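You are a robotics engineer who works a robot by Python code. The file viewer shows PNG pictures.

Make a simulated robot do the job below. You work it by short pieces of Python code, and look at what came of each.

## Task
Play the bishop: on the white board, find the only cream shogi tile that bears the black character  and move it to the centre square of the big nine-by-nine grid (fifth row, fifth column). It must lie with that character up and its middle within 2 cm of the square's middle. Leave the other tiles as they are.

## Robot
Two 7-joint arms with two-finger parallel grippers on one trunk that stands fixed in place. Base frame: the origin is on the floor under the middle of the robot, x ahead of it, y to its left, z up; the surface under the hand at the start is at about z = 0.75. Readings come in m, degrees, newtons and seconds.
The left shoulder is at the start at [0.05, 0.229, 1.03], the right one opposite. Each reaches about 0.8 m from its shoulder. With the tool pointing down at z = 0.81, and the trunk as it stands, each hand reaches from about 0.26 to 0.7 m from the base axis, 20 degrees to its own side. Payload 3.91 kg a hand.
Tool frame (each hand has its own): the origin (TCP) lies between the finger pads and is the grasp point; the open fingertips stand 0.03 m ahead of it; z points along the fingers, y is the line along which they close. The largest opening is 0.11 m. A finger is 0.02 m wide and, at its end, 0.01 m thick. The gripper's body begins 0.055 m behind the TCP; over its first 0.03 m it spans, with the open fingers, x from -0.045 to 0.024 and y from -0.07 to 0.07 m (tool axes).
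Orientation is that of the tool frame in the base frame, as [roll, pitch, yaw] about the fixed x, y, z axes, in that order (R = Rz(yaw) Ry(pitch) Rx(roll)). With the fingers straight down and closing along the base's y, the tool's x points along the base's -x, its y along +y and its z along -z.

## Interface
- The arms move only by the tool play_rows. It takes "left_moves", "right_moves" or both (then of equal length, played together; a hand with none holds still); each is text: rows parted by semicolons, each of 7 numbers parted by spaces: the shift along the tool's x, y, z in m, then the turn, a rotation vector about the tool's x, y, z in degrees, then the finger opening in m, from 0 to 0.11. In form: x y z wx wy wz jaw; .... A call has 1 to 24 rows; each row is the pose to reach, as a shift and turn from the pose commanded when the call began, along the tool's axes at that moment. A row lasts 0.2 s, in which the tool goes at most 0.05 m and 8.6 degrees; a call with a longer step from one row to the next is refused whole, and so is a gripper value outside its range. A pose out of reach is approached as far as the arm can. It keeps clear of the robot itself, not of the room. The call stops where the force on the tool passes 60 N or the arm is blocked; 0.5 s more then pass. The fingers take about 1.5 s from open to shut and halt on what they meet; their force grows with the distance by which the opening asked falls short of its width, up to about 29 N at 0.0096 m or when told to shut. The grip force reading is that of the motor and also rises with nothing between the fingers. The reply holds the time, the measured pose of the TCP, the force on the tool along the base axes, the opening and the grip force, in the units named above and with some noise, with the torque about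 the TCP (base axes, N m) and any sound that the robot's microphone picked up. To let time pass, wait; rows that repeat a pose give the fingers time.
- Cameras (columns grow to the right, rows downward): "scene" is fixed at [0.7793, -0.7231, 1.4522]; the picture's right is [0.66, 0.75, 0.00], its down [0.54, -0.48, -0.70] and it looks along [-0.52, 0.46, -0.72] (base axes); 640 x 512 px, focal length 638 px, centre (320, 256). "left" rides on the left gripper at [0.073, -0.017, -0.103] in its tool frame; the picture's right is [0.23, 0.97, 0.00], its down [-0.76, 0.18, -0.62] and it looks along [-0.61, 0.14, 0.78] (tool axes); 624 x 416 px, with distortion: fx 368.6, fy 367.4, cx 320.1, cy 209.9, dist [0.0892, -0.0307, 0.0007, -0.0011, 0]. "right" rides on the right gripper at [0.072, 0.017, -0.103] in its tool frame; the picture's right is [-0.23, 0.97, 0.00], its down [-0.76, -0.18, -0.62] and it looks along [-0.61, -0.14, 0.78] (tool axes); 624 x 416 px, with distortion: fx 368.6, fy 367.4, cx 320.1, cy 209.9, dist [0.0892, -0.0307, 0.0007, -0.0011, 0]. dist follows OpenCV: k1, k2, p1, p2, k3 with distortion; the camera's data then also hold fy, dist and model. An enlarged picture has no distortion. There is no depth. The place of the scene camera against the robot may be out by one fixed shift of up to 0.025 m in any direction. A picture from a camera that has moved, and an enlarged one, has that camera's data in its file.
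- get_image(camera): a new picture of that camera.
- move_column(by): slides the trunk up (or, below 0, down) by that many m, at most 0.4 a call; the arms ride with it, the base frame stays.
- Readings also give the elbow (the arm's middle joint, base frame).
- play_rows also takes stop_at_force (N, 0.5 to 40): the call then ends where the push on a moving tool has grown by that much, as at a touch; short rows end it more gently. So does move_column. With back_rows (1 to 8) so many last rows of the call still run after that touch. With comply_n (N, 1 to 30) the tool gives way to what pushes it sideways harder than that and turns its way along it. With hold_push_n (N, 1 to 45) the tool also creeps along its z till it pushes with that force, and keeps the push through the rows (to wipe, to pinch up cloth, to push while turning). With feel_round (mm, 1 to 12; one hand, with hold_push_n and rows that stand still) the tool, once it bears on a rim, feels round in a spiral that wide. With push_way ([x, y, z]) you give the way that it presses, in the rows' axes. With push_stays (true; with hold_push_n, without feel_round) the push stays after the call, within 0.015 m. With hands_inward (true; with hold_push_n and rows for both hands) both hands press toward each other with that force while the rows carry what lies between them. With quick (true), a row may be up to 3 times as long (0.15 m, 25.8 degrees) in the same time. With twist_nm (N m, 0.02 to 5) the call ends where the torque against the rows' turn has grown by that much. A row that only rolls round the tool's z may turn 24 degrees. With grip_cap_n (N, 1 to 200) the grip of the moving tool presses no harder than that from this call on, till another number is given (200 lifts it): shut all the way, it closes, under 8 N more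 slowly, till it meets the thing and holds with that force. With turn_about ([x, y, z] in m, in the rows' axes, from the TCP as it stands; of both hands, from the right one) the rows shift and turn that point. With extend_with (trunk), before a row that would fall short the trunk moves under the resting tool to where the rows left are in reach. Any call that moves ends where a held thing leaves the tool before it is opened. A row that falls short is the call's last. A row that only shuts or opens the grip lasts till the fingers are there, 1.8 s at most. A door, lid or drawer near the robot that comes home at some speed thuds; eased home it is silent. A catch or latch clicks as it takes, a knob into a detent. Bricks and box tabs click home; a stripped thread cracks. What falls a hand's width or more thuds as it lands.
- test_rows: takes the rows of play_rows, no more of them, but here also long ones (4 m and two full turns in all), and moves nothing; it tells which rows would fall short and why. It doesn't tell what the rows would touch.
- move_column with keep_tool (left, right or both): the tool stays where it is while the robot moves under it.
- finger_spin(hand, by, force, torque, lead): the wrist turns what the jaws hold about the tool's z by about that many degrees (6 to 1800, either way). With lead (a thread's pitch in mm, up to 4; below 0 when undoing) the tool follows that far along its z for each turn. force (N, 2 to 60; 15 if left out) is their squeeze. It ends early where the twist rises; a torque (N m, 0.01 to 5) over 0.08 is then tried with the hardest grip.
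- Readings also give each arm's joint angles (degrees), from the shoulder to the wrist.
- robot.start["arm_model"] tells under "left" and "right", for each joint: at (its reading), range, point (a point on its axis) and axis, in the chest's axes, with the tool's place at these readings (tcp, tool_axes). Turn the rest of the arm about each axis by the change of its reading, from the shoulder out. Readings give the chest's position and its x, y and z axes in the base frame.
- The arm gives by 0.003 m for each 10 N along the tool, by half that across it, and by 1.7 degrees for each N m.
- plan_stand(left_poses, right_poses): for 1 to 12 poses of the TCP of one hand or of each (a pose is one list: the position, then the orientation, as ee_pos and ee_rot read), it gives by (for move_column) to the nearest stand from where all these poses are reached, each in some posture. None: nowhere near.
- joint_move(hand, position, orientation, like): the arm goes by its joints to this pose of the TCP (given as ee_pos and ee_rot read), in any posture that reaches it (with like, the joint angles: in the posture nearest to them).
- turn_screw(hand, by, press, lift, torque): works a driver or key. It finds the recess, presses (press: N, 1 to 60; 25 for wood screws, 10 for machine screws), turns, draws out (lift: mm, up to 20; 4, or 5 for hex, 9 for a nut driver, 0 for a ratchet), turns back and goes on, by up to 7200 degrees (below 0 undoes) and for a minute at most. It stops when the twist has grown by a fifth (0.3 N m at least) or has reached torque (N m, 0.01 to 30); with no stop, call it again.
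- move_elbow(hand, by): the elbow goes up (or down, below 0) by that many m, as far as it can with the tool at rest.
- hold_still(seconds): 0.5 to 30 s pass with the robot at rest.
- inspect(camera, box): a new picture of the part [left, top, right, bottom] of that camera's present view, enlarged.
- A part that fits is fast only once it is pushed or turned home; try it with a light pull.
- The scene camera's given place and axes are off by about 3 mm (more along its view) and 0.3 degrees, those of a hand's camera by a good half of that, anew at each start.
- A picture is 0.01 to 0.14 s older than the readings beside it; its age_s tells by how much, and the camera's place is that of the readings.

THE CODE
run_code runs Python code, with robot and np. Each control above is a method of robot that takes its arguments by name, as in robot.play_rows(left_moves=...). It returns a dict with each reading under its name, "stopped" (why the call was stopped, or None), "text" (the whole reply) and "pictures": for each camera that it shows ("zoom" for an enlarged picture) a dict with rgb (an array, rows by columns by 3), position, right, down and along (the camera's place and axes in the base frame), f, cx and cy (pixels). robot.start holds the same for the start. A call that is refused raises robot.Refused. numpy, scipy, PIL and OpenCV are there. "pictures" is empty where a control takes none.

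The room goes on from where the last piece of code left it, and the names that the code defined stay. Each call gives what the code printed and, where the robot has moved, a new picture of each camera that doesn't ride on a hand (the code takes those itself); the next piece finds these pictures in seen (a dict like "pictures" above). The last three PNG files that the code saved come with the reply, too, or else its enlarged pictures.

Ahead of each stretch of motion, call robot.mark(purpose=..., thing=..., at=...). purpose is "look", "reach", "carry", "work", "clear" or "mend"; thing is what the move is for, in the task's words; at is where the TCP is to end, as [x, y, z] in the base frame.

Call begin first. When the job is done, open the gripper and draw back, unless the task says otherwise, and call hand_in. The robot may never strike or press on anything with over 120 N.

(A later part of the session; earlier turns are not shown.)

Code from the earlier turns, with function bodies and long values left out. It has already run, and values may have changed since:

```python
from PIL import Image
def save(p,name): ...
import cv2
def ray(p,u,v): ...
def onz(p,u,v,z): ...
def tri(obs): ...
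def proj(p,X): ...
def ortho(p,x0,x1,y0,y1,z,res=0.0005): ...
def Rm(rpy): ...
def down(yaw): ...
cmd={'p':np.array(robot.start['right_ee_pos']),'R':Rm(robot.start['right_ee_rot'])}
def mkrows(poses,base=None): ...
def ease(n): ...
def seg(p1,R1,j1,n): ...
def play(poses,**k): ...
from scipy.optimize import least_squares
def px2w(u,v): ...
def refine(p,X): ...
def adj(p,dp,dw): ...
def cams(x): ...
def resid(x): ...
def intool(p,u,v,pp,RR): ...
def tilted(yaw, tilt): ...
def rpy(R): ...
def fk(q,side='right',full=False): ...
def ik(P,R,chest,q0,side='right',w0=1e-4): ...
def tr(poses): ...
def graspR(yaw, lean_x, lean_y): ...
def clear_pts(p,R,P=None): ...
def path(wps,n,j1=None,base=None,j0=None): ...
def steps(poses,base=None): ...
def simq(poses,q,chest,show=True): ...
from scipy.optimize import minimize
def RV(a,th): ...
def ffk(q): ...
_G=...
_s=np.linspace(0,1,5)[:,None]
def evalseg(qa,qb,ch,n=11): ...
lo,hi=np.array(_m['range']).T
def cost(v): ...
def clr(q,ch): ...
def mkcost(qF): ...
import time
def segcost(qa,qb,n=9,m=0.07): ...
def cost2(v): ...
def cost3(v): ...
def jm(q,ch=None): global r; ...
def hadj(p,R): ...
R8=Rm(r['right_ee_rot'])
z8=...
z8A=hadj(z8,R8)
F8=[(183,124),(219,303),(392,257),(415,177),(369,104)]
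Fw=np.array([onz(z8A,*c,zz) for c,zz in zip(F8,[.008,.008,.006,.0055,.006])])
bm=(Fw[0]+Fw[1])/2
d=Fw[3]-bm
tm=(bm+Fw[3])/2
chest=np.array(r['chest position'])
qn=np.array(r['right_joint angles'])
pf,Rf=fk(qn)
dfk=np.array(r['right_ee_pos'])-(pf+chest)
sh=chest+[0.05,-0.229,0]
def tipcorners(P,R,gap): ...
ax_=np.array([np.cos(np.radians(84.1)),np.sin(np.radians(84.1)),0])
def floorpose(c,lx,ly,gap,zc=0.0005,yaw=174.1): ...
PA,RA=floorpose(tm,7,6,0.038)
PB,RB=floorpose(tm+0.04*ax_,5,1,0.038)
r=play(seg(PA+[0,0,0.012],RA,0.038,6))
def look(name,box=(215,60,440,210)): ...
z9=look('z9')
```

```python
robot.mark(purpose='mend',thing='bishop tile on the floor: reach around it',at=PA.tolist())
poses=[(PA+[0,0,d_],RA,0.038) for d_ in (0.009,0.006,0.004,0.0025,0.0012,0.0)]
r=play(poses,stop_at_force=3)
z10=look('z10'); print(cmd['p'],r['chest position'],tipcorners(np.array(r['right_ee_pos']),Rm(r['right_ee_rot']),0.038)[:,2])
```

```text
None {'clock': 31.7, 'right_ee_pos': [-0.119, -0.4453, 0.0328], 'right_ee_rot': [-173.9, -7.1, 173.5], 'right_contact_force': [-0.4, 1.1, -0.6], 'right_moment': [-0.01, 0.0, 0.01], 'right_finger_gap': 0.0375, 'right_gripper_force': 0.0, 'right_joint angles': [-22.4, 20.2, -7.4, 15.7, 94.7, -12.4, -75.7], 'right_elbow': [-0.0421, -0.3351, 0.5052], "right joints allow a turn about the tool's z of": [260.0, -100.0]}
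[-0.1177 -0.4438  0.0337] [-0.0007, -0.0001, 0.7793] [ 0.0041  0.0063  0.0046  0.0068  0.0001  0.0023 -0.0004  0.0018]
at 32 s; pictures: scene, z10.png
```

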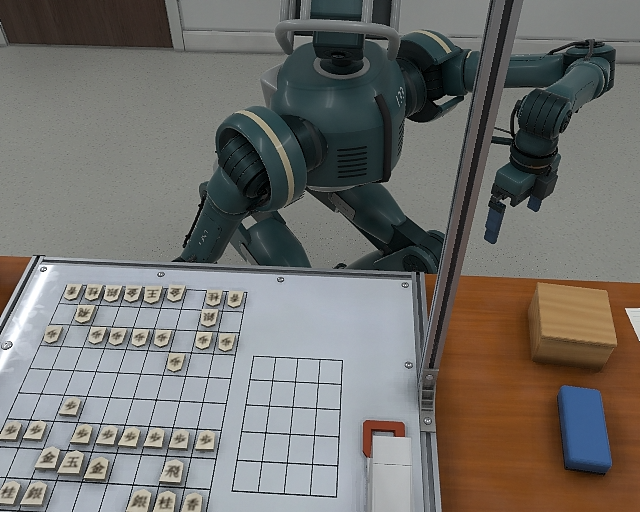

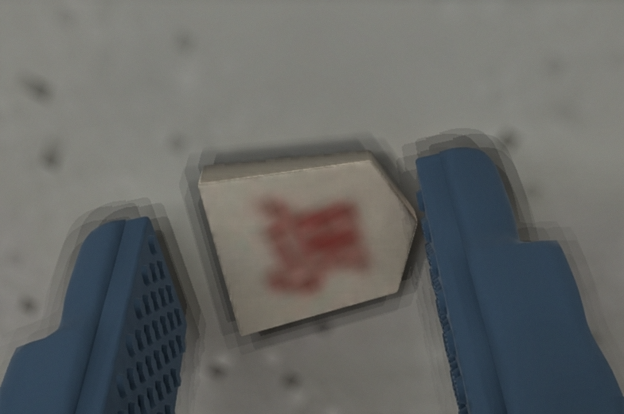

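```python
poses=[]
n=12
for s in ease(n):
    P_,R_=floorpose(tm+0.055*s*ax_,7-3*s,6-5*s,0.038,zc=0.0005)
    poses.append((P_,R_,0.038))
print([round((0.6114-np.linalg.norm(P_-R_.apply([0,0,.19])-sh))*1000,1) for P_,R_,_ in poses])
t=tr(poses); print(t)
if t.startswith('every'):
    robot.mark(purpose='mend',thing='bishop tile on the floor: draw it into easier reach',at=poses[-1][0].tolist())
    r=play(poses,stop_at_force=4)
    z11=look('z11'); print(cmd['p'],r['chest position'],tipcorners(np.array(r['right_ee_pos']),Rm(r['right_ee_rot']),0.038)[:,2])
```

```text
[np.float64(3.2), np.float64(3.9), np.float64(4.8), np.float64(5.7), np.float64(6.7), np.float64(7.7), np.float64(8.6), np.float64(9.4), np.float64(10.1), np.float64(10.7), np.float64(11.2), np.float64(11.5)]
every row is in reach
stopped in row 3 (right hand): the force on the tool changed by as much as was asked; the commanded pose now lies on the row's line, as far along as the tool got {'clock': 32.9, 'right_ee_pos': [-0.1186, -0.4404, 0.0338], 'right_ee_rot': [-174.5, -6.9, 173.5], 'right_contact_force': [-0.5, -0.2, 0.8], 'right_moment': [-0.02, -0.03, -0.01], 'right_finger_gap': 0.0375, 'right_gripper_force': 0.0, 'right_joint angles': [-23.7, 20.4, -9.0, 18.2, 92.9, -12.1, -71.9], 'right_elbow': [-0.0459, -0.3354, 0.504], "right joints allow a turn about the tool's z of": [270.0, -100.0]}
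[-0.1186 -0.4404  0.0338] [-0.0007, -0.0001, 0.7792] [0.0049 0.007  0.0054 0.0075 0.0013 0.0034 0.0008 0.003 ]
at 33 s; pictures: scene, z11.png
```

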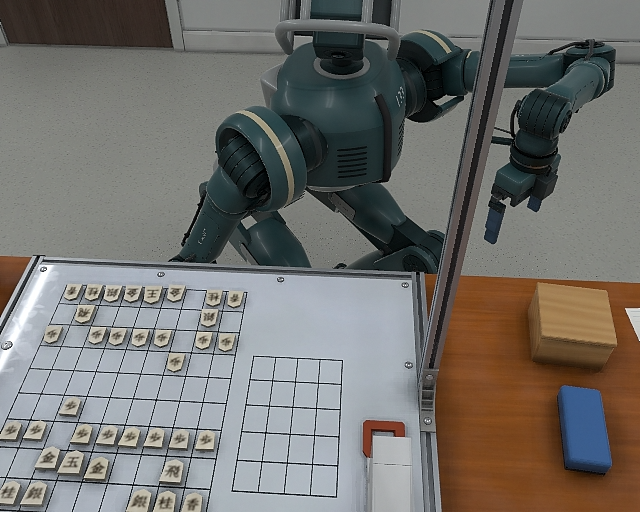

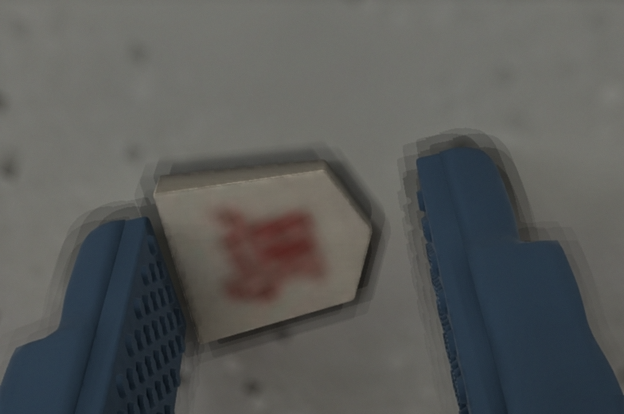

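```python
poses=[]
for s in ease(11):
    P_,R_=floorpose(tm+(0.006+0.049*s)*ax_+[-0.001,0,0],7-4*s,5.5-5.5*s,0.038,zc=0.0017-0.0005*s)
    poses.append((P_,R_,0.038))
print([float(round((0.6114-np.linalg.norm(P_-R_.apply([0,0,.19])-sh))*1000,1)) for P_,R_,_ in poses])
t=tr(poses); print(t)
if t.startswith('every'):
    robot.mark(purpose='mend',thing='bishop tile on the floor: draw it into easier reach',at=poses[-1][0].tolist())
    r=play(poses,stop_at_force=6)
    z11=look('z11'); print(cmd['p'],r['chest position'],tipcorners(np.array(r['right_ee_pos']),Rm(r['right_ee_rot']),0.038)[:,2])
```

```text
[5.3, 5.8, 6.4, 7.0, 7.6, 8.1, 8.6, 9.0, 9.3, 9.5, 9.6]
every row is in reach
None {'clock': 35.5, 'right_ee_pos': [-0.1136, -0.391, 0.0304], 'right_ee_rot': [-179.9, -2.7, 174.2], 'right_contact_force': [-0.5, -0.2, 0.4], 'right_moment': [0.0, 0.01, -0.01], 'right_finger_gap': 0.0375, 'right_gripper_force': 0.2, 'right_joint angles': [-29.1, 16.9, -3.7, 26.5, 97.1, -13.7, -80.3], 'right_elbow': [-0.0771, -0.3192, 0.511], "right joints allow a turn about the tool's z of": [280.0, -90.0]}
[-0.1154 -0.392   0.0316] [-0.0007, -0.0001, 0.7793] [ 0.      0.0009  0.0001  0.0009 -0.      0.0008 -0.      0.0008]
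at 36 s; pictures: scene, z11.png
```

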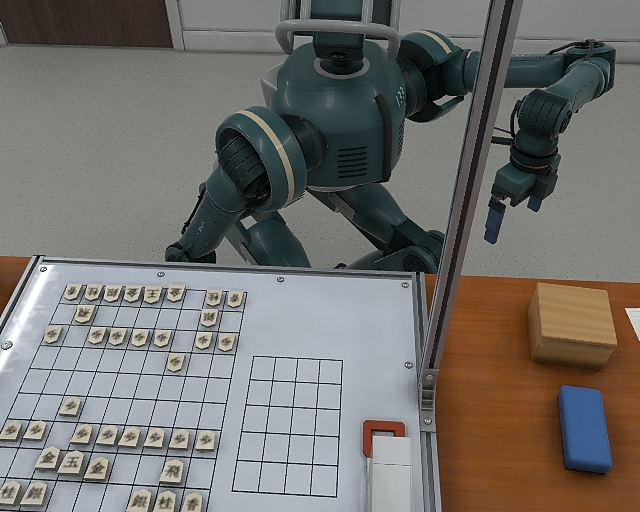

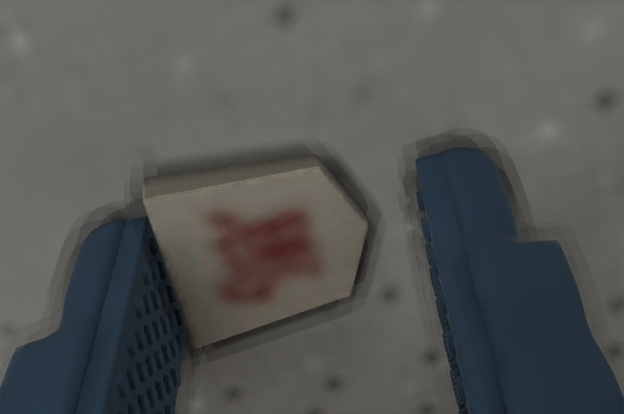

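```python
robot.mark(purpose='mend',thing='bishop tile on the floor: grip it tip to base and lift',at=(cmd['p']+[0,0,0.012]).tolist())
r=play([(cmd['p'].copy(),cmd['R'],0.0)],grip_cap_n=5)
z12=look('z12')
r=play(seg(cmd['p']+[0,0,0.012],cmd['R'],0.0,3))
z13=look('z13')
```

```text
None {'clock': 36.6, 'right_ee_pos': [-0.1136, -0.3911, 0.0304], 'right_ee_rot': [-179.9, -2.7, 174.2], 'right_contact_force': [0.5, 1.1, 2.0], 'right_mean force': [0.03, 0.07, 0.75], 'right_moment': [-0.04, -0.02, -0.02], 'right_finger_gap': 0.0296, 'right_gripper_force': 5.1, 'right_joint angles': [-29.0, 16.9, -3.5, 26.4, 97.2, -13.8, -80.6], 'right_elbow': [-0.0784, -0.3152, 0.5094], "right joints allow a turn about the tool's z of": [280.0, -90.0]}
None {'clock': 37.7, 'right_ee_pos': [-0.1167, -0.3922, 0.0428], 'right_ee_rot': [-179.9, -2.7, 174.2], 'right_contact_force': [0.0, 0.2, -0.5], 'right_moment': [0.02, -0.03, 0.01], 'right_finger_gap': 0.0294, 'right_gripper_force': 4.5, 'right_joint angles': [-34.1, 20.9, -12.6, 36.2, 88.0, -10.8, -60.0], 'right_elbow': [-0.0978, -0.3326, 0.5288], "right joints allow a turn about the tool's z of": [280.0, -110.0]}
at 38 s; pictures: scene, z12.png, z13.png
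```

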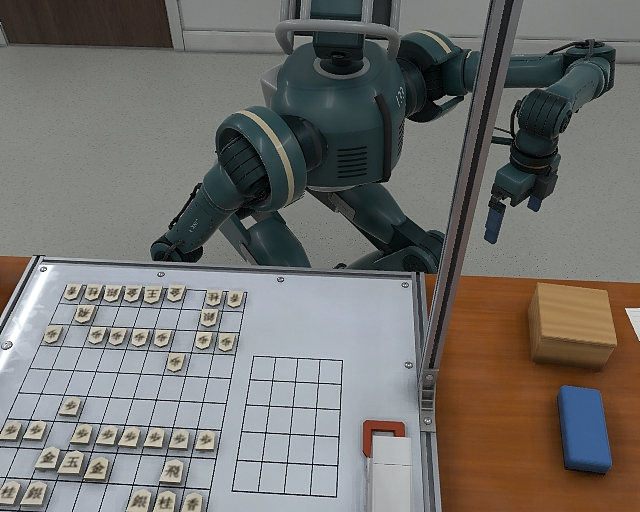

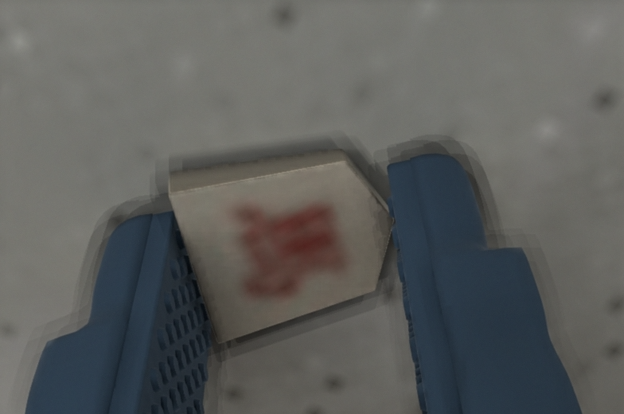

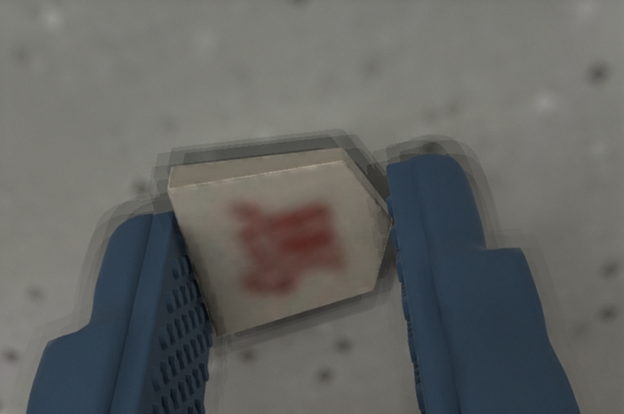

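```python
r=robot.hold_still(seconds=3); print(r['right_finger_gap'],r['right_gripper_force'],r['clock'])
z14=look('z14')
def flow(za,zb,box=(215,175,370,300)):
    a=cv2.cvtColor(np.asarray(za['rgb']).astype(np.uint8),cv2.COLOR_RGB2GRAY).astype(np.float32); b=cv2.cvtColor(np.asarray(zb['rgb']).astype(np.uint8),cv2.COLOR_RGB2GRAY).astype(np.float32)
    l,t,rr,bb=box; T=a[t:bb,l:rr]
    m=cv2.matchTemplate(b[t-40:bb+40,l-40:rr+40],T,cv2.TM_CCOEFF_NORMED); j,i=np.unravel_index(m.argmax(),m.shape)
    def sub(a_,b_,c_): return 0.5*(a_-c_)/(a_-2*b_+c_)
    return i-40+sub(*m[j,i-1:i+2]), j-40+sub(*m[j-1:j+2,i]), m.max()
print(flow(z12,z13),flow(z13,z14))
a=np.asarray(z13['rgb']).astype(float);b=np.asarray(z14['rgb']).astype(float)
Image.fromarray(np.clip(128+4*(b-a),0,255).astype(np.uint8)).save('d.png')
```

```text
0.0294 4.5 40.7
(np.float64(-2.277810573577881), np.float64(-2.384351134300232), np.float32(0.9825872)) (np.float64(-0.03011464513838291), np.float64(-0.013105222024023533), np.float32(0.99793875))
at 41 s; pictures: scene, z14.png, d.png
```

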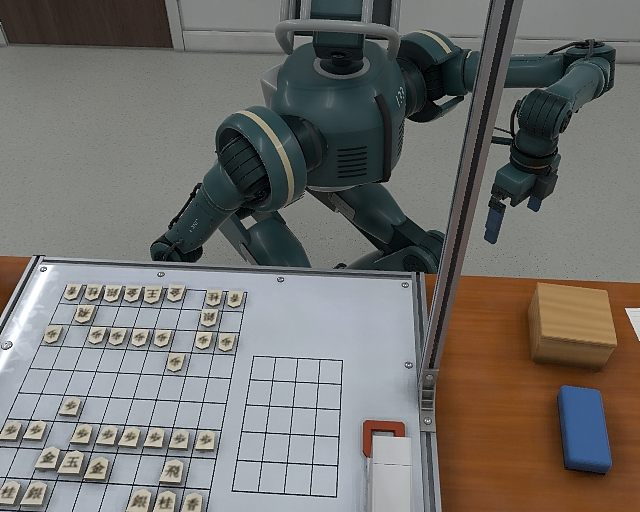

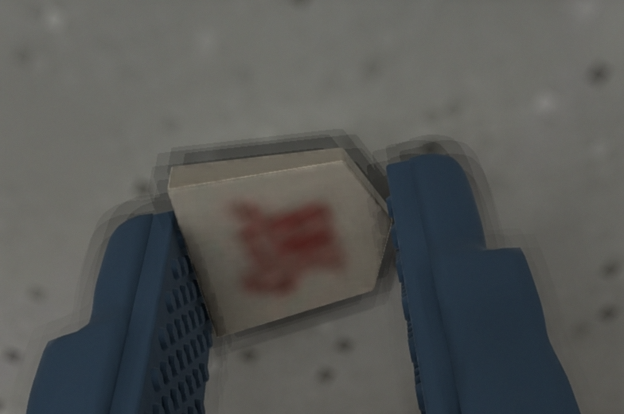

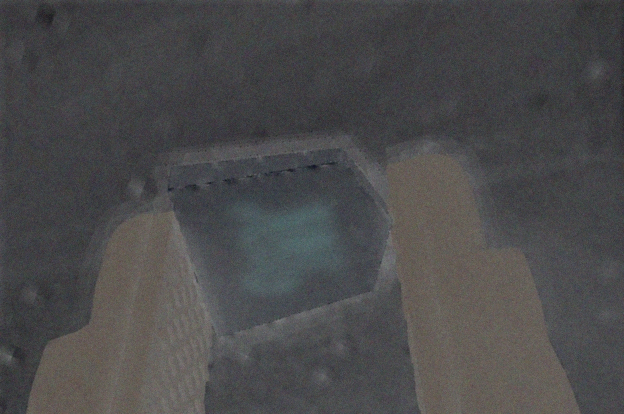

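```python
robot.mark(purpose='mend',thing='bishop tile: bring it up from the floor',at=[-0.117,-0.42,0.35])
r=play(seg([-0.117,-0.42,0.103],graspR(174,8,3),0.0,7))
z15=look('z15'); f_=flow(z14,z15); print(f_)
if r['stopped'] is None and np.hypot(*f_[:2])<3:
    r=robot.move_column(by=0.25); print(r['stopped'],r['right_ee_pos'],r['right_finger_gap'],r['right_gripper_force'],r['chest position'],r['right_joint angles'])
    z16=look('z16'); print(flow(z14,z16))
```

```text
None {'clock': 42.3, 'right_ee_pos': [-0.1166, -0.4212, 0.1014], 'right_ee_rot': [-177.1, -7.4, 173.5], 'right_contact_force': [-0.5, 0.0, -1.0], 'right_moment': [0.01, -0.03, 0.0], 'right_finger_gap': 0.0294, 'right_gripper_force': 4.4, 'right_joint angles': [-48.8, 26.0, -4.5, 62.4, 39.3, -22.8, -9.7], 'right_elbow': [-0.1475, -0.3623, 0.5795], "right joints allow a turn about the tool's z of": [100.0, -340.0]}
(np.float64(-0.05596884712576866), np.float64(-0.13413718342781067), np.float32(0.9693315))
None [-0.1159, -0.4203, 0.3522] 0.0294 4.6 [0.0007, 0.001, 1.0269] [-49.3, 26.5, -5.0, 63.2, 38.8, -22.8, -8.3]
(np.float64(-0.43748828768730164), np.float64(-0.22560752928256989), np.float32(0.9597429))
at 46 s; pictures: scene, z15.png, z16.png
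```

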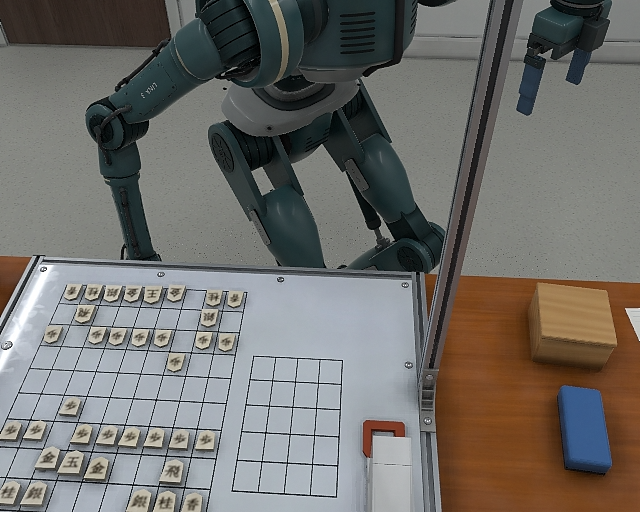

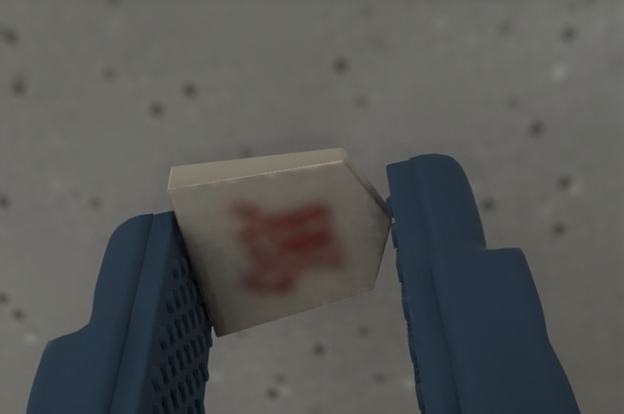

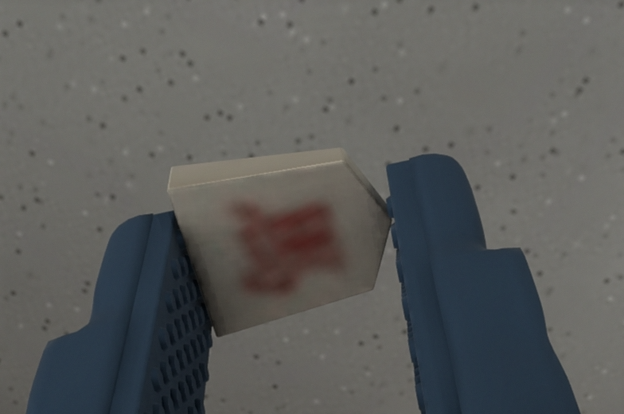

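```python
chest=np.array(r['chest position']); qn=np.array(r['right_joint angles'])
ea=np.array([1,-1,0])/2**.5; eb=np.array([1,1,0])/2**.5
def AB(a,b,z): return a*ea+b*eb+np.array([0,0,z])
for a,b,yaw in [(0.55,-0.01,315),(0.52,-0.01,315),(0.58,-0.01,315),(0.55,-0.01,135)]:
  for dzc in (0,0.1):
    q=np.array([0,115,0,100,115,-70,-130. if yaw==315 else 50.]); out=[]
    for lx in (0,30,60,30,0,-25,-50):
        R=graspR(yaw,lx,0); P=AB(a,b,0.755)-R.apply([0,0,0.03])
        q,e1,e2=ik(P,R,chest+[0,0,dzc],q,w0=3e-3); out.append((lx,np.round(q).astype(int).tolist(),round(e1,3),round(e2,1)))
    print(a,b,yaw,dzc); [print('   ',o) for o in (out[0],out[2],out[6])]
```

```text
0.55 -0.01 315 0
    (0, [-34, 123, 5, 112, 107, -52, -108], np.float64(0.0), np.float64(0.0))
    (60, [-66, 132, 15, 138, 19, -95, -25], np.float64(0.0), np.float64(0.0))
    (-50, [-66, 133, 13, 67, 164, -90, -155], np.float64(0.012), np.float64(3.4))
0.55 -0.01 315 0.1
    (0, [17, 67, -30, 106, 66, -85, -109], np.float64(0.0), np.float64(0.0))
    (60, [1, 59, -48, 122, -21, -90, -73], np.float64(0.0), np.float64(0.0))
    (-50, [48, 48, -52, 43, 97, -115, -143], np.float64(0.0), np.float64(0.0))
0.52 -0.01 315 0
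    (0, [-31, 122, 4, 118, 103, -52, -101], np.float64(0.0), np.float64(0.0))
    (60, [-66, 147, 11, 142, 27, -96, -9], np.float64(0.001), np.float64(0.3))
    (-50, [-66, 132, 14, 72, 164, -89, -153], np.float64(0.002), np.float64(0.6))
0.52 -0.01 315 0.1
    (0, [13, 68, -29, 112, 65, -85, -104], np.float64(0.0), np.float64(0.0))
    (60, [0, 57, -50, 125, -25, -95, -73], np.float64(0.0), np.float64(0.0))
    (-50, [38, 50, -41, 57, 95, -115, -135], np.float64(0.0), np.float64(0.0))
0.58 -0.01 315 0
    (0, [-37, 124, 7, 105, 112, -52, -114], np.float64(0.0), np.float64(0.0))
    (60, [-65, 124, 18, 134, 16, -90, -35], np.float64(0.0), np.float64(0.0))
    (-50, [-66, 134, 12, 63, 164, -91, -156], np.float64(0.023), np.float64(6.4))
0.58 -0.01 315 0.1
    (0, [21, 65, -32, 99, 66, -86, -114], np.float64(0.0), np.float64(0.0))
    (60, [3, 60, -45, 119, -18, -86, -74], np.float64(0.0), np.float64(0.0))
    (-50, [61, 39, -72, 19, 102, -115, -157], np.float64(0.0), np.float64(0.1))
0.55 -0.01 135 0
    (0, [-34, 123, 5, 112, 107, -52, 72], np.float64(0.0), np.float64(0.0))
    (60, [-66, 131, 14, 68, 164, -94, 26], np.float64(0.032), np.float64(9.0))
    (-50, [-54, 130, 10, 139, 27, -80, 149], np.float64(0.0), np.float64(0.0))
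0.55 -0.01 135 0.1
    (0, [17, 67, -30, 106, 66, -85, 71], np.float64(0.0), np.float64(0.0))
    (60, [67, 36, -129, 17, 155, -115, 17], np.float64(0.003), np.float64(0.8))
    (-50, [79, 64, -133, 125, 9, -87, 137], np.float64(0.0), np.float64(0.0))
at 46 s; pictures: none, as the robot has not moved
```

```python
def fik(P,R,ch,q0,w0=3e-3,mg=0):
    Rm_=R.as_matrix()
    def f(q):
        p,Rt,_=ffk(q); E=Rt@Rm_.T
        return np.r_[(p+ch-P)*100,10*np.array([E[2,1]-E[1,2],E[0,2]-E[2,0],E[1,0]-E[0,1]]),10*(3-np.trace(E)),(q-q0)*w0]
    s=least_squares(f,np.clip(q0,lo+mg+.01,hi-mg-.01),bounds=(lo+mg,hi-mg),max_nfev=40,x_scale=10)
    return s.x,np.linalg.norm(s.fun[:7])
pole=np.array([0.52,-0.305])
def poleclr(q,ch):
    p,R,P=ffk(q); p=p+ch;P=P+ch
    pts=np.vstack([p+_G@R.T,P[3]*(1-_s)+P[5]*_s,P[5]*(1-_s)+(p+R@[0,0,-0.1])*_s]); rad=np.r_[np.zeros(8),np.full(10,.055)]
    return (np.linalg.norm(pts[:,:2]-pole,axis=1)-rad-0.015).min()
t0=time.time()
for yaw in (45,70,90,110,225,250,270,290):
  for dzc in (0,0.08,0.16):
    ch=chest+[0,0,dzc]; a,b=0.51,0.01
    R=graspR(yaw,0,0); P=AB(a,b,0.755)-R.apply([0,0,0.03])
    q,e=fik(P,R,ch,np.array([15,90-200*dzc,-30,105,90,-75,180.-yaw]),mg=8); qs=q.copy(); worst=e; pc=1; ends=[]
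    for seq in((20,40,60),(-17,-34,-50)):
        q=qs.copy()
        for lx in seq:
            R=graspR(yaw,lx,0); P=AB(a,b,0.755)-R.apply([0,0,0.03]); q,e=fik(P,R,ch,q,mg=8); worst=max(worst,e); pc=min(pc,poleclr(q,ch))
        ends.append(np.round(q).astype(int).tolist())
    print(yaw,dzc,round(worst,2),round(pc,3),np.round(qs).astype(int).tolist(),ends)
print(time.time()-t0)
```

```text
45 0 4.58 -0.033 [16, 61, -11, 118, 68, -107, 164] [[-18, 24, 42, 116, 87, -85, 122], [103, 33, -139, 82, 109, -103, 164]]
45 0.08 4.6 -0.031 [10, 56, -16, 114, 58, -99, 164] [[-24, 26, 32, 106, 90, -72, 108], [91, 28, -139, 71, 107, -97, 164]]
45 0.16 3.32 -0.023 [10, 57, -30, 105, 54, -84, 164] [[-27, 36, 16, 92, 105, -54, 93], [62, 31, -101, 59, 74, -107, 164]]
70 0 2.97 0.032 [31, 72, -33, 119, 76, -97, 148] [[98, 95, -127, 99, 156, -55, 74], [100, 41, -127, 103, 84, -107, 164]]
70 0.08 2.8 0.033 [21, 68, -34, 114, 66, -88, 145] [[-15, 77, -17, 89, 148, -56, 70], [79, 42, -114, 95, 71, -107, 164]]
70 0.16 1.42 0.038 [14, 60, -35, 105, 57, -81, 141] [[-10, 48, 0, 75, 114, -74, 76], [60, 38, -101, 84, 56, -107, 164]]
90 0 0.9 0.064 [31, 72, -33, 119, 76, -97, 128] [[9, 77, -25, 85, 139, -81, 76], [100, 44, -128, 118, 69, -107, 164]]
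90 0.08 0.74 0.065 [21, 68, -34, 114, 66, -88, 125] [[5, 59, -13, 75, 121, -89, 74], [80, 44, -119, 110, 56, -107, 164]]
90 0.16 0.01 0.067 [14, 60, -35, 105, 57, -81, 121] [[10, 48, -13, 59, 109, -93, 65], [60, 41, -106, 98, 42, -107, 161]]
110 0 0.01 0.075 [31, 72, -33, 119, 76, -97, 108] [[27, 62, -28, 73, 123, -107, 73], [99, 49, -130, 130, 51, -107, 157]]
110 0.08 0.01 0.075 [21, 68, -34, 114, 66, -88, 105] [[25, 54, -28, 61, 113, -107, 64], [77, 49, -121, 121, 37, -107, 155]]
110 0.16 0.02 0.075 [14, 60, -35, 105, 57, -81, 101] [[29, 43, -29, 41, 102, -107, 50], [43, 48, -92, 108, 15, -107, 141]]
225 0 0.44 0.003 [31, 72, -33, 119, 76, -97, -7] [[101, 29, -139, 85, 107, -107, 0], [54, 104, -88, 120, 144, -23, -79]]
225 0.08 0.05 0.003 [21, 68, -34, 114, 66, -88, -10] [[85, 28, -131, 74, 98, -107, -1], [82, 96, -126, 111, 156, -18, -99]]
225 0.16 0.0 0.003 [14, 60, -35, 105, 57, -81, -14] [[68, 24, -119, 57, 85, -107, -6], [-31, 55, 3, 99, 107, -37, -75]]
250 0 0.01 0.042 [31, 72, -33, 119, 76, -97, -32] [[102, 29, -138, 101, 90, -107, -3], [27, 97, -57, 104, 150, -49, -98]]
250 0.08 0.0 0.042 [21, 68, -34, 114, 66, -88, -35] [[85, 29, -131, 91, 80, -107, -3], [-12, 84, -22, 96, 142, -48, -101]]
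250 0.16 0.0 0.042 [14, 60, -35, 105, 57, -81, -39] [[68, 27, -120, 77, 67, -107, -7], [-12, 54, -3, 83, 109, -66, -95]]
270 0 0.01 0.068 [31, 72, -33, 119, 76, -97, -52] [[102, 31, -139, 115, 74, -107, -6], [11, 82, -26, 92, 133, -76, -98]]
270 0.08 0.01 0.068 [21, 68, -34, 114, 66, -88, -55] [[86, 31, -134, 105, 64, -107, -5], [3, 65, -15, 84, 116, -81, -100]]
270 0.16 0.01 0.068 [14, 60, -35, 105, 57, -81, -59] [[68, 30, -124, 91, 51, -107, -10], [6, 52, -15, 71, 106, -84, -108]]
290 0 1.17 0.075 [31, 72, -33, 119, 76, -97, -72] [[102, 38, -139, 127, 55, -107, -15], [25, 65, -25, 82, 116, -103, -102]]
290 0.08 0.05 0.075 [21, 68, -34, 114, 66, -88, -75] [[86, 34, -139, 117, 46, -107, -10], [21, 57, -24, 73, 107, -101, -111]]
290 0.16 0.0 0.075 [14, 60, -35, 105, 57, -81, -79] [[3, 30, -43, 103, -32, -107, -73], [22, 48, -25, 58, 97, -100, -122]]
7.963210344314575
at 46 s; pictures: none, as the robot has not moved
```

```python
for a,b,yaw,dzc in [(0.54,0.0,280,0.16),(0.54,0.0,290,0.16),(0.53,0.01,280,0.12),(0.53,0.01,280,0.2),(0.55,0.01,285,0.12)]:
    ch=chest+[0,0,dzc]
    R=graspR(yaw,0,0); P=AB(a,b,0.755)-R.apply([0,0,0.03])
    q,e=fik(P,R,ch,np.array([15,90-200*dzc,-30,105,90,-75,180.-yaw]),mg=10); qs=q.copy(); worst=e; pc=1; ends=[]
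    for seq in((20,40,60),(-17,-34,-52)):
        q=qs.copy()
        for lx in seq:
            R=graspR(yaw,lx,0); P=AB(a,b,0.757)-R.apply([0,0,0.03]); q,e=fik(P,R,ch,q,mg=10); worst=max(worst,e); pc=min(pc,poleclr(q,ch))
        ends.append(np.round(q).astype(int).tolist())
    print(a,b,yaw,dzc,round(worst,2),round(pc,3),np.round(qs).astype(int).tolist(),ends)
ch2=chest+[0,0,0.16]
spot=AB(0.54,0.0,0.75); YF=280
qQ,e=fik(spot+[0,0,0.11],down(YF),ch2,np.array([14,62,-35,110,57,-81,-75.]),mg=10); print(qQ,e,spot)
def segcost(qa,qb,n=11,m=0.07):
    o=[clr(qa+(qb-qa)*s,ch2) for s in np.linspace(0,1,n)]
    p=np.array([k[2] for k in o]); t=np.array([k[0] for k in o]); b=np.array([k[1] for k in o])
    d=p[-1]-p[0]; L=np.linalg.norm(d); d/=L; a=np.clip((p-p[0])@d,0,L); dev=np.linalg.norm(p-p[0]-a[:,None]*d,axis=1).max()
    return 3000*((np.maximum(0,m-t)**2).sum()+(np.maximum(0,0.04-b)**2).sum()+max(0,dev-0.13)**2+max(0,min(p[0,2],p[-1,2])-p[:,2].min()-0.02)**2)+np.linalg.norm(np.diff(p,axis=0),axis=1).sum()+0.003*np.linalg.norm(qb-qa)
res=[]
for st in ([-58,60,-30,125,20,-60,-20.],[-55,40,20,130,0,-30,-20.],[-58,85,-50,125,30,-60,-20.]):
    b=minimize(lambda v:segcost(qn,v*100)+segcost(v*100,qQ),np.array(st)/100,method='L-BFGS-B',bounds=[((l+6)/100,(h-6)/100) for l,h in zip(lo,hi)],options=dict(maxiter=50,eps=1e-5)); res.append((b.fun,b.x*100)); print(np.round(b.x*100),b.fun)
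qU=min(res,key=lambda k:k[0])[1]
for qa,qb in((qn,qU),(qU,qQ)):
    print(np.round(evalseg(qa,qb,ch2,31),3))
    for s in np.linspace(0,1,6):
        q=qa+(qb-qa)*s;p,R,P=fk(q,full=True);print(np.round(p+ch2,3),np.round(R.apply([0,0,1]),2),np.round(P[3]+ch2,2),np.round(P[5]+ch2,2),np.round(clr(q,ch2)[:2],3),round(poleclr(q,ch2),2))
```

```text
0.54 0.0 280 0.16 0.01 0.065 [16, 61, -35, 100, 59, -80, -74] [[67, 37, -123, 96, 38, -105, -18], [22, 48, -22, 51, 101, -98, -121]]
0.54 0.0 290 0.16 0.0 0.071 [16, 61, -35, 100, 59, -80, -84] [[7, 35, -44, 102, -26, -105, -70], [31, 45, -28, 43, 95, -105, -130]]
0.53 0.01 280 0.12 0.01 0.062 [19, 64, -35, 106, 62, -85, -70] [[78, 34, -133, 103, 49, -105, -12], [19, 53, -21, 63, 106, -97, -113]]
0.53 0.01 280 0.2 0.01 0.062 [14, 55, -36, 96, 54, -78, -75] [[8, 23, -39, 87, -31, -105, -68], [24, 43, -21, 43, 95, -97, -126]]
0.55 0.01 285 0.12 0.01 0.055 [22, 63, -36, 102, 63, -85, -79] [[76, 39, -129, 104, 39, -105, -19], [28, 49, -25, 52, 101, -104, -120]]
[ 18.5349  66.4233 -29.6499 108.2757  65.8937 -88.4582 -71.6138] 0.000403749595254826 [ 0.3818 -0.3818  0.75  ]
[ -60.   40.   64.    8. -158. -102. -162.] 80.98584033586555
[-33.  32.  41. 138.  -3. -21.   2.] 192.35850350613623
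[ -60.   97.  -52.  138.  111. -109. -166.] 52.29620246808714
[0.037 0.024 0.08  0.    0.659]
[-0.116 -0.42   0.511] [-0.13 -0.04 -0.99] [-0.15 -0.36  0.99] [-0.09 -0.41  0.7 ] [0.095 0.07 ] 0.55
[-0.096 -0.395  0.559] [-0.33  0.16 -0.93] [-0.12 -0.43  1.02] [-0.03 -0.42  0.74] [0.047 0.082] 0.5
[-0.126 -0.353  0.645] [-0.63  0.3  -0.71] [-0.09 -0.48  1.06] [-0.01 -0.41  0.78] [0.039 0.076] 0.47
[-0.176 -0.331  0.779] [-0.91  0.3  -0.29] [-0.04 -0.51  1.1 ] [-0.   -0.39  0.83] [0.075 0.032] 0.46
[-0.196 -0.339  0.95 ] [-0.95  0.15  0.27] [ 0.02 -0.53  1.15] [-0.01 -0.37  0.9 ] [0.135 0.03 ] 0.47
[-0.147 -0.36   1.12 ] [-0.65 -0.04  0.76] [ 0.08 -0.54  1.19] [-0.02 -0.35  0.98] [0.206 0.045] 0.43
[-0.008  0.043  0.18   0.057  0.729]
[-0.147 -0.36   1.12 ] [-0.65 -0.04  0.76] [ 0.08 -0.54  1.19] [-0.02 -0.35  0.98] [0.206 0.045] 0.43
[-0.133 -0.363  0.999] [-0.94 -0.04  0.35] [ 0.05 -0.54  1.17] [ 0.05 -0.36  0.93] [0.142 0.048] 0.41
[-0.056 -0.365  0.888] [-0.99 -0.02 -0.15] [ 0.04 -0.54  1.14] [ 0.13 -0.36  0.92] [0.069 0.046] 0.32
[ 0.072 -0.367  0.818] [-0.8 -0.  -0.6] [ 0.05 -0.53  1.11] [ 0.22 -0.37  0.93] [0.061 0.044] 0.23
[ 0.228 -0.373  0.806] [-0.44  0.   -0.9 ] [ 0.07 -0.52  1.08] [ 0.31 -0.37  0.98] [-0.004  0.057] 0.15
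[ 0.382 -0.382  0.86 ] [ 0. -0. -1.] [ 0.11 -0.51  1.07] [ 0.38 -0.38  1.05] [0.07  0.083] 0.06
at 46 s; pictures: none, as the robot has not moved
```

```python
qV2r=np.array([-49.2,88.6,-81.0,130.1,21.3,-68.5,-6.6])
print(np.round(evalseg(qn,qV2r,ch2,31),3))
res=[]
for PQ in ([0.36,-0.39,0.93],[0.34,-0.41,0.96]):
  for st in ([18,75,-32,115,75,-92,-70.],[15,88,-35,115,90,-80,-60.]):
    qQ_,e=fik(np.array(PQ),down(YF),ch2,np.array(st),mg=10)
    print(PQ,np.round(qQ_),round(e,3),np.round(evalseg(qV2r,qQ_,ch2,31),3))
    b=minimize(lambda v:segcost(qn,v*100)+segcost(v*100,qQ_),np.array([-40,85,-70,130,40,-55,-20])/100,method='L-BFGS-B',bounds=[((l+6)/100,(h-6)/100) for l,h in zip(lo,hi)],options=dict(maxiter=40,eps=1e-5)); res.append((b.fun,b.x*100,qQ_)); print('   ',np.round(b.x*100),b.fun)
_,qU,qQ=min(res,key=lambda k:k[0])
for qa,qb in((qn,qU),(qU,qQ)):
    print(np.round(evalseg(qa,qb,ch2,31),3))
    for s in np.linspace(0,1,6):
        q=qa+(qb-qa)*s;p,R,P=fk(q,full=True);print(np.round(p+ch2,3),np.round(R.apply([0,0,1]),2),np.round(P[3]+ch2,2),np.round(P[5]+ch2,2),np.round(clr(q,ch2)[:2],3),round(poleclr(q,ch2),2))
```

```text
[0.076 0.044 0.058 0.    0.476]
[0.36, -0.39, 0.93] [ 21.  78. -27. 116.  77. -90. -69.] 0.0 [-0.046  0.059  0.159  0.145  0.738]
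    [ -60.   71.  -23.  132.   58. -109. -117.] 53.70424022794607
[0.36, -0.39, 0.93] [ 26.  80. -33. 116.  79. -88. -68.] 0.001 [-0.046  0.059  0.158  0.144  0.737]
    [ -60.   79.  -34.  134.   60.  -97. -166.] 46.741869320713164
[0.34, -0.41, 0.96] [ 21.  90. -29. 119.  87. -84. -71.] 0.002 [-0.031  0.059  0.155  0.126  0.717]
    [ -60.  100.  -69.  117.  158. -109.  -77.] 15.441873676889973
[0.34, -0.41, 0.96] [ 21.  90. -29. 119.  87. -84. -71.] 0.0 [-0.031  0.059  0.155  0.126  0.717]
    [ -60.   80.  -37.  134.   59.  -95. -166.] 30.719240698159545
[0.056 0.037 0.13  0.    0.683]
[-0.116 -0.42   0.511] [-0.13 -0.04 -0.99] [-0.15 -0.36  0.99] [-0.09 -0.41  0.7 ] [0.095 0.07 ] 0.55
[-0.135 -0.385  0.562] [-0.4   0.23 -0.89] [-0.12 -0.43  1.02] [-0.06 -0.43  0.73] [0.062 0.076] 0.52
[-0.188 -0.344  0.666] [-0.69  0.47 -0.55] [-0.09 -0.48  1.07] [-0.06 -0.43  0.77] [0.057 0.041] 0.52
[-0.224 -0.324  0.824] [-0.79  0.61  0.01] [-0.04 -0.52  1.11] [-0.07 -0.44  0.82] [0.08  0.041] 0.53
[-0.192 -0.323  0.993] [-0.52  0.67  0.53] [ 0.02 -0.54  1.16] [-0.09 -0.45  0.89] [0.127 0.061] 0.48
[-0.093 -0.329  1.11 ] [0.06 0.71 0.7 ] [ 0.09 -0.54  1.2 ] [-0.1  -0.47  0.98] [0.195 0.038] 0.42
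[0.057 0.038 0.156 0.078 0.598]
[-0.093 -0.329  1.11 ] [0.06 0.71 0.7 ] [ 0.09 -0.54  1.2 ] [-0.1  -0.47  0.98] [0.195 0.038] 0.42
[-0.094 -0.336  1.046] [-0.47  0.61  0.64] [ 0.08 -0.54  1.2 ] [-0.01 -0.45  0.92] [0.12  0.056] 0.43
[-0.052 -0.351  0.964] [-0.85  0.47  0.25] [ 0.07 -0.54  1.2 ] [ 0.11 -0.44  0.92] [0.101 0.08 ] 0.36
[ 0.046 -0.369  0.898] [-0.9   0.31 -0.31] [ 0.07 -0.54  1.19] [ 0.22 -0.43  0.96] [0.086 0.091] 0.26
[ 0.19  -0.39   0.887] [-0.58  0.15 -0.8 ] [ 0.07 -0.54  1.19] [ 0.3  -0.42  1.04] [0.067 0.103] 0.18
[ 0.34 -0.41  0.96] [-0. -0. -1.] [ 0.07 -0.54  1.19] [ 0.34 -0.41  1.15] [0.17  0.111] 0.11
at 46 s; pictures: none, as the robot has not moved
```

```python
ch2=chest+[0,0,0.21]
spot=AB(0.525,0.005,0.75); YF=280
res=[]
qQ_,e=fik(spot+[0,0,0.15],down(YF),ch2,np.array([15,68,-35,105,60,-80,-72.]),mg=10); print(np.round(qQ_),e)
for st in ([-50,88,-55,125,60,-20,-30.],[-20,88,-85,125,60,0,-60.],[-10,80,-95,125,40,-10,-40.]):
    b=minimize(lambda v:segcost(qn,v*100,m=0.06)+segcost(v*100,qQ_,m=0.06),np.array(st)/100,method='L-BFGS-B',bounds=[((l+6)/100,(h-6)/100) for l,h in zip(lo,hi)],options=dict(maxiter=40,eps=1e-5)); res.append((b.fun,b.x*100,qQ_)); print('   ',np.round(b.x*100),b.fun)
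_,qU,qQ=min(res,key=lambda k:k[0])
for qa,qb in((qn,qU),(qU,qQ)):
    print(np.round(evalseg(qa,qb,ch2,31),3))
    for s in np.linspace(0,1,6):
        q=qa+(qb-qa)*s;p,R,P=fk(q,full=True);print(np.round(p+ch2,3),np.round(R.apply([0,0,1]),2),np.round(P[3]+ch2,2),np.round(P[5]+ch2,2),np.round(clr(q,ch2)[:2],3),round(poleclr(q,ch2),2))
```

```text
[ 19.  67. -33. 110.  65. -87. -69.] 0.0003538733342331901
    [ -60.   60.  -14.  124.   57. -109. -166.] 22.174474535809875
    [ -60.   99.  -53.  111.  158.  -22. -160.] 14.768485569097741
    [ 10. 119. -39. 138.  12. -68. -71.] 157.88836044056276
[0.039 0.07  0.059 0.    0.332]
[-0.116 -0.42   0.561] [-0.13 -0.04 -0.99] [-0.15 -0.36  1.04] [-0.09 -0.41  0.75] [0.081 0.07 ] 0.55
[-0.072 -0.423  0.594] [-0.09  0.12 -0.99] [-0.12 -0.43  1.07] [-0.05 -0.45  0.78] [0.04  0.109] 0.52
[-0.062 -0.405  0.639] [-0.15  0.29 -0.95] [-0.08 -0.48  1.11] [-0.03 -0.46  0.82] [0.041 0.104] 0.5
[-0.08  -0.387  0.697] [-0.27  0.43 -0.86] [-0.04 -0.52  1.16] [-0.03 -0.47  0.86] [0.067 0.11 ] 0.5
[-0.11  -0.379  0.769] [-0.4   0.51 -0.76] [ 0.02 -0.54  1.2 ] [-0.03 -0.48  0.91] [0.097 0.122] 0.48
[-0.134 -0.383  0.847] [-0.51  0.54 -0.67] [ 0.09 -0.54  1.24] [-0.04 -0.49  0.97] [0.139 0.116] 0.42
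[0.02  0.028 0.088 0.038 0.554]
[-0.134 -0.383  0.847] [-0.51  0.54 -0.67] [ 0.09 -0.54  1.24] [-0.04 -0.49  0.97] [0.139 0.116] 0.42
[-0.043 -0.335  0.822] [-0.43  0.66 -0.61] [ 0.06 -0.54  1.23] [ 0.04 -0.46  0.94] [0.083 0.058] 0.44
[ 0.044 -0.314  0.812] [-0.46  0.64 -0.62] [ 0.05 -0.54  1.2 ] [ 0.13 -0.44  0.93] [0.05 0.03] 0.34
[ 0.141 -0.317  0.81 ] [-0.44  0.5  -0.75] [ 0.05 -0.53  1.17] [ 0.22 -0.41  0.95] [0.057 0.033] 0.24
[ 0.255 -0.338  0.833] [-0.29  0.27 -0.92] [ 0.07 -0.52  1.14] [ 0.31 -0.39  1.01] [0.034 0.045] 0.16
[ 0.375 -0.368  0.9  ] [ 0.  0. -1.] [ 0.11 -0.51  1.12] [ 0.37 -0.37  1.09] [0.11  0.069] 0.07
at 46 s; pictures: none, as the robot has not moved
```

```python
ch2=chest+[0,0,0.16]
spot=AB(0.535,0.005,0.75); YF=285
qQ,e=fik(spot+[0,0,0.13],down(YF),ch2,np.array([15,70,-35,108,65,-80,-72.]),mg=10); print(np.round(qQ),e)
res=[]
for st in (np.r_[-55,88,-70,128,30,-60,-10, -10,115,-70,132,110,-60,-30.],np.r_[-55,88,-65,125,60,-40,-20, 5,110,-60,130,100,-75,-40.]):
    b=minimize(lambda v:segcost(qn,v[:7]*100,9)+segcost(v[:7]*100,v[7:]*100,9)+segcost(v[7:]*100,qQ,9),st/100,method='L-BFGS-B',bounds=[((l+6)/100,(h-6)/100) for l,h in zip(lo,hi)]*2,options=dict(maxiter=45,eps=1e-5)); res.append((b.fun,b.x*100)); print('   ',np.round(b.x*100),b.fun)
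v=min(res,key=lambda k:k[0])[1]; qU1,qU2=v[:7],v[7:]
for qa,qb in((qn,qU1),(qU1,qU2),(qU2,qQ)):
    print(np.round(evalseg(qa,qb,ch2,31),3))
    for s in np.linspace(0,1,5):
        q=qa+(qb-qa)*s;p,R,P=fk(q,full=True);print(np.round(p+ch2,3),np.round(R.apply([0,0,1]),2),np.round(P[3]+ch2,2),np.round(P[5]+ch2,2),np.round(clr(q,ch2)[:2],3),round(poleclr(q,ch2),2))
```

```text
[ 23.  69. -33. 111.  69. -89. -74.] 0.0005923544703026884
    [-60.  69. -41. 118.  45. -78. -17.   2.  99. -40. 138. 109. -86. -45.] 1.8081693916086183
    [-58.  79. -54. 116.  58. -51. -23.   8. 104. -48. 138. 107. -79. -38.] 1.8771492776036003
[0.069 0.039 0.034 0.    0.321]
[-0.116 -0.42   0.511] [-0.13 -0.04 -0.99] [-0.15 -0.36  0.99] [-0.09 -0.41  0.7 ] [0.095 0.07 ] 0.55
[-0.108 -0.399  0.548] [-0.3   0.05 -0.95] [-0.13 -0.41  1.02] [-0.05 -0.41  0.73] [0.07  0.084] 0.51
[-0.134 -0.374  0.605] [-0.53  0.06 -0.85] [-0.11 -0.45  1.05] [-0.03 -0.39  0.77] [0.075 0.055] 0.49
[-0.18  -0.362  0.686] [-0.75 -0.02 -0.67] [-0.08 -0.49  1.08] [-0.04 -0.36  0.81] [0.106 0.04 ] 0.49
[-0.223 -0.369  0.791] [-0.89 -0.18 -0.42] [-0.05 -0.51  1.11] [-0.05 -0.33  0.87] [0.157 0.039] 0.5
[0.067 0.039 0.062 0.007 0.378]
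[-0.223 -0.369  0.791] [-0.89 -0.18 -0.42] [-0.05 -0.51  1.11] [-0.05 -0.33  0.87] [0.157 0.039] 0.5
[-0.115 -0.362  0.787] [-0.86 -0.09 -0.5 ] [ 0.   -0.53  1.12] [ 0.05 -0.34  0.88] [0.103 0.049] 0.4
[-0.021 -0.351  0.815] [-0.83 -0.   -0.56] [ 0.04 -0.54  1.14] [ 0.14 -0.35  0.92] [0.069 0.047] 0.32
[ 0.049 -0.336  0.867] [-0.79  0.09 -0.61] [ 0.06 -0.54  1.18] [ 0.2  -0.35  0.98] [0.091 0.044] 0.26
[ 0.093 -0.318  0.933] [-0.74  0.17 -0.65] [ 0.06 -0.54  1.22] [ 0.23 -0.35  1.06] [0.129 0.04 ] 0.22
[0.069 0.04  0.026 0.005 0.305]
[ 0.093 -0.318  0.933] [-0.74  0.17 -0.65] [ 0.06 -0.54  1.22] [ 0.23 -0.35  1.06] [0.129 0.04 ] 0.22
[ 0.163 -0.334  0.9  ] [-0.57  0.14 -0.81] [ 0.07 -0.54  1.18] [ 0.27 -0.36  1.05] [0.079 0.052] 0.18
[ 0.238 -0.348  0.881] [-0.37  0.1  -0.92] [ 0.08 -0.53  1.15] [ 0.31 -0.37  1.06] [0.07 0.06] 0.15
[ 0.312 -0.362  0.875] [-0.18  0.05 -0.98] [ 0.09 -0.53  1.11] [ 0.35 -0.37  1.06] [0.075 0.067] 0.12
[ 0.382 -0.375  0.88 ] [ 0.  0. -1.] [ 0.11 -0.51  1.08] [ 0.38 -0.37  1.07] [0.09  0.073] 0.07
at 46 s; pictures: none, as the robot has not moved
```

```python
robot.mark(purpose='mend',thing='bishop tile: bring it up from the floor to the free part of the board',at=(spot+[0,0,0.13]).tolist())
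r=robot.move_column(by=0.16); print(r['stopped'],r['right_ee_pos'],r['right_finger_gap'],r['chest position'],r['right_joint angles'])
if r['stopped'] is None:
    jm(qU1); print(np.round(qU1,1))
    z17=look('z17'); print(flow(z14,z17))
    qn=np.array(r['right_joint angles']); ch2=np.array(r['chest position']); print(np.round(evalseg(qn,qU2,ch2,31),3))
```

```text
None [-0.1157, -0.4202, 0.5112] 0.0294 [0.0001, -0.0005, 1.1889] [-48.8, 26.5, -5.4, 62.6, 39.2, -22.5, -8.5]
None {'clock': 50.7, 'right_ee_pos': [-0.2239, -0.37, 0.7925], 'right_ee_rot': [119.0, -29.8, -93.6], 'right_contact_force': [0.1, 0.2, 0.0], 'right_moment': [-0.03, 0.01, -0.05], 'right_finger_gap': 0.0294, 'right_gripper_force': 4.9, 'right_joint angles': [-58.6, 70.0, -43.3, 118.0, 45.2, -77.8, -16.1], 'right_elbow': [-0.0436, -0.5127, 1.1141], 'chest position': [-0.0009, -0.0003, 1.1884]} False
[-60.   69.3 -41.4 117.9  44.9 -78.4 -16.6]
(np.float64(-3.099937878549099), np.float64(-1.7692155689001083), np.float32(0.7482802))
[0.069 0.041 0.061 0.007 0.378]
at 51 s; pictures: scene, z17.png
```

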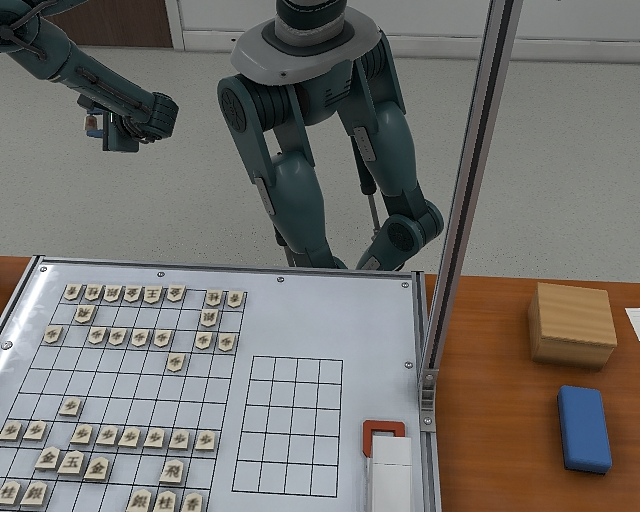

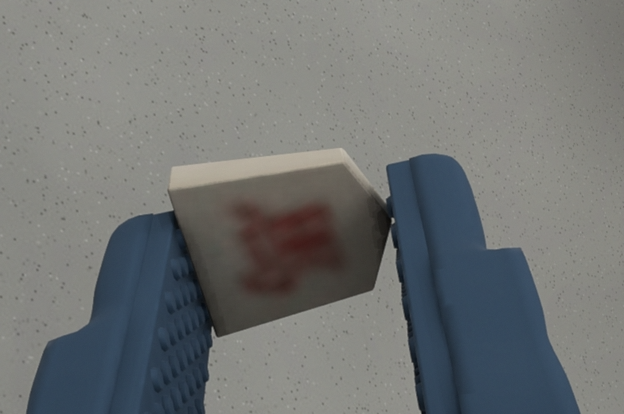

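```python
jm(qU2); print(np.round(qU2,1))
qn=np.array(r['right_joint angles']); e=evalseg(qn,qQ,ch2,31); print(np.round(e,3))
if r['stopped'] is None and e[0]>0.05:
    jm(qQ); print(np.round(qQ,1))
z18=look('z18'); print(flow(z14,z18))
h18=robot.get_image(camera='right')['pictures']['right']; save(h18,'h18.png')
```

```text
None {'clock': 53.2, 'right_ee_pos': [0.0928, -0.3188, 0.9349], 'right_ee_rot': [130.5, 4.4, -99.5], 'right_contact_force': [0.5, 0.5, -0.1], 'right_moment': [0.0, 0.03, 0.01], 'right_finger_gap': 0.0294, 'right_gripper_force': 4.8, 'right_joint angles': [-1.1, 99.3, -38.2, 137.9, 109.0, -85.3, -45.5], 'right_elbow': [0.0654, -0.5389, 1.2252], 'chest position': [-0.0004, 0.0011, 1.1903]} False
[  1.6  99.  -40.5 138.  108.9 -85.9 -45.2]
[0.07  0.041 0.026 0.006 0.305]
None {'clock': 55.0, 'right_ee_pos': [0.3806, -0.3738, 0.883], 'right_ee_rot': [179.8, 0.2, -75.0], 'right_contact_force': [-0.3, 0.3, 0.9], 'right_moment': [-0.02, 0.01, -0.02], 'right_finger_gap': 0.0294, 'right_gripper_force': 4.4, 'right_joint angles': [23.2, 68.0, -33.4, 110.3, 68.4, -89.4, -74.1], 'right_elbow': [0.1137, -0.5132, 1.0863], 'chest position': [-0.0013, 0.0003, 1.1945]} False
[ 23.3  68.6 -33.1 110.5  68.8 -89.4 -74.1]
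(np.float64(-4.2798062562942505), np.float64(-2.92866662889719), np.float32(0.89941627))
at 55 s; pictures: scene, z18.png, h18.png
```

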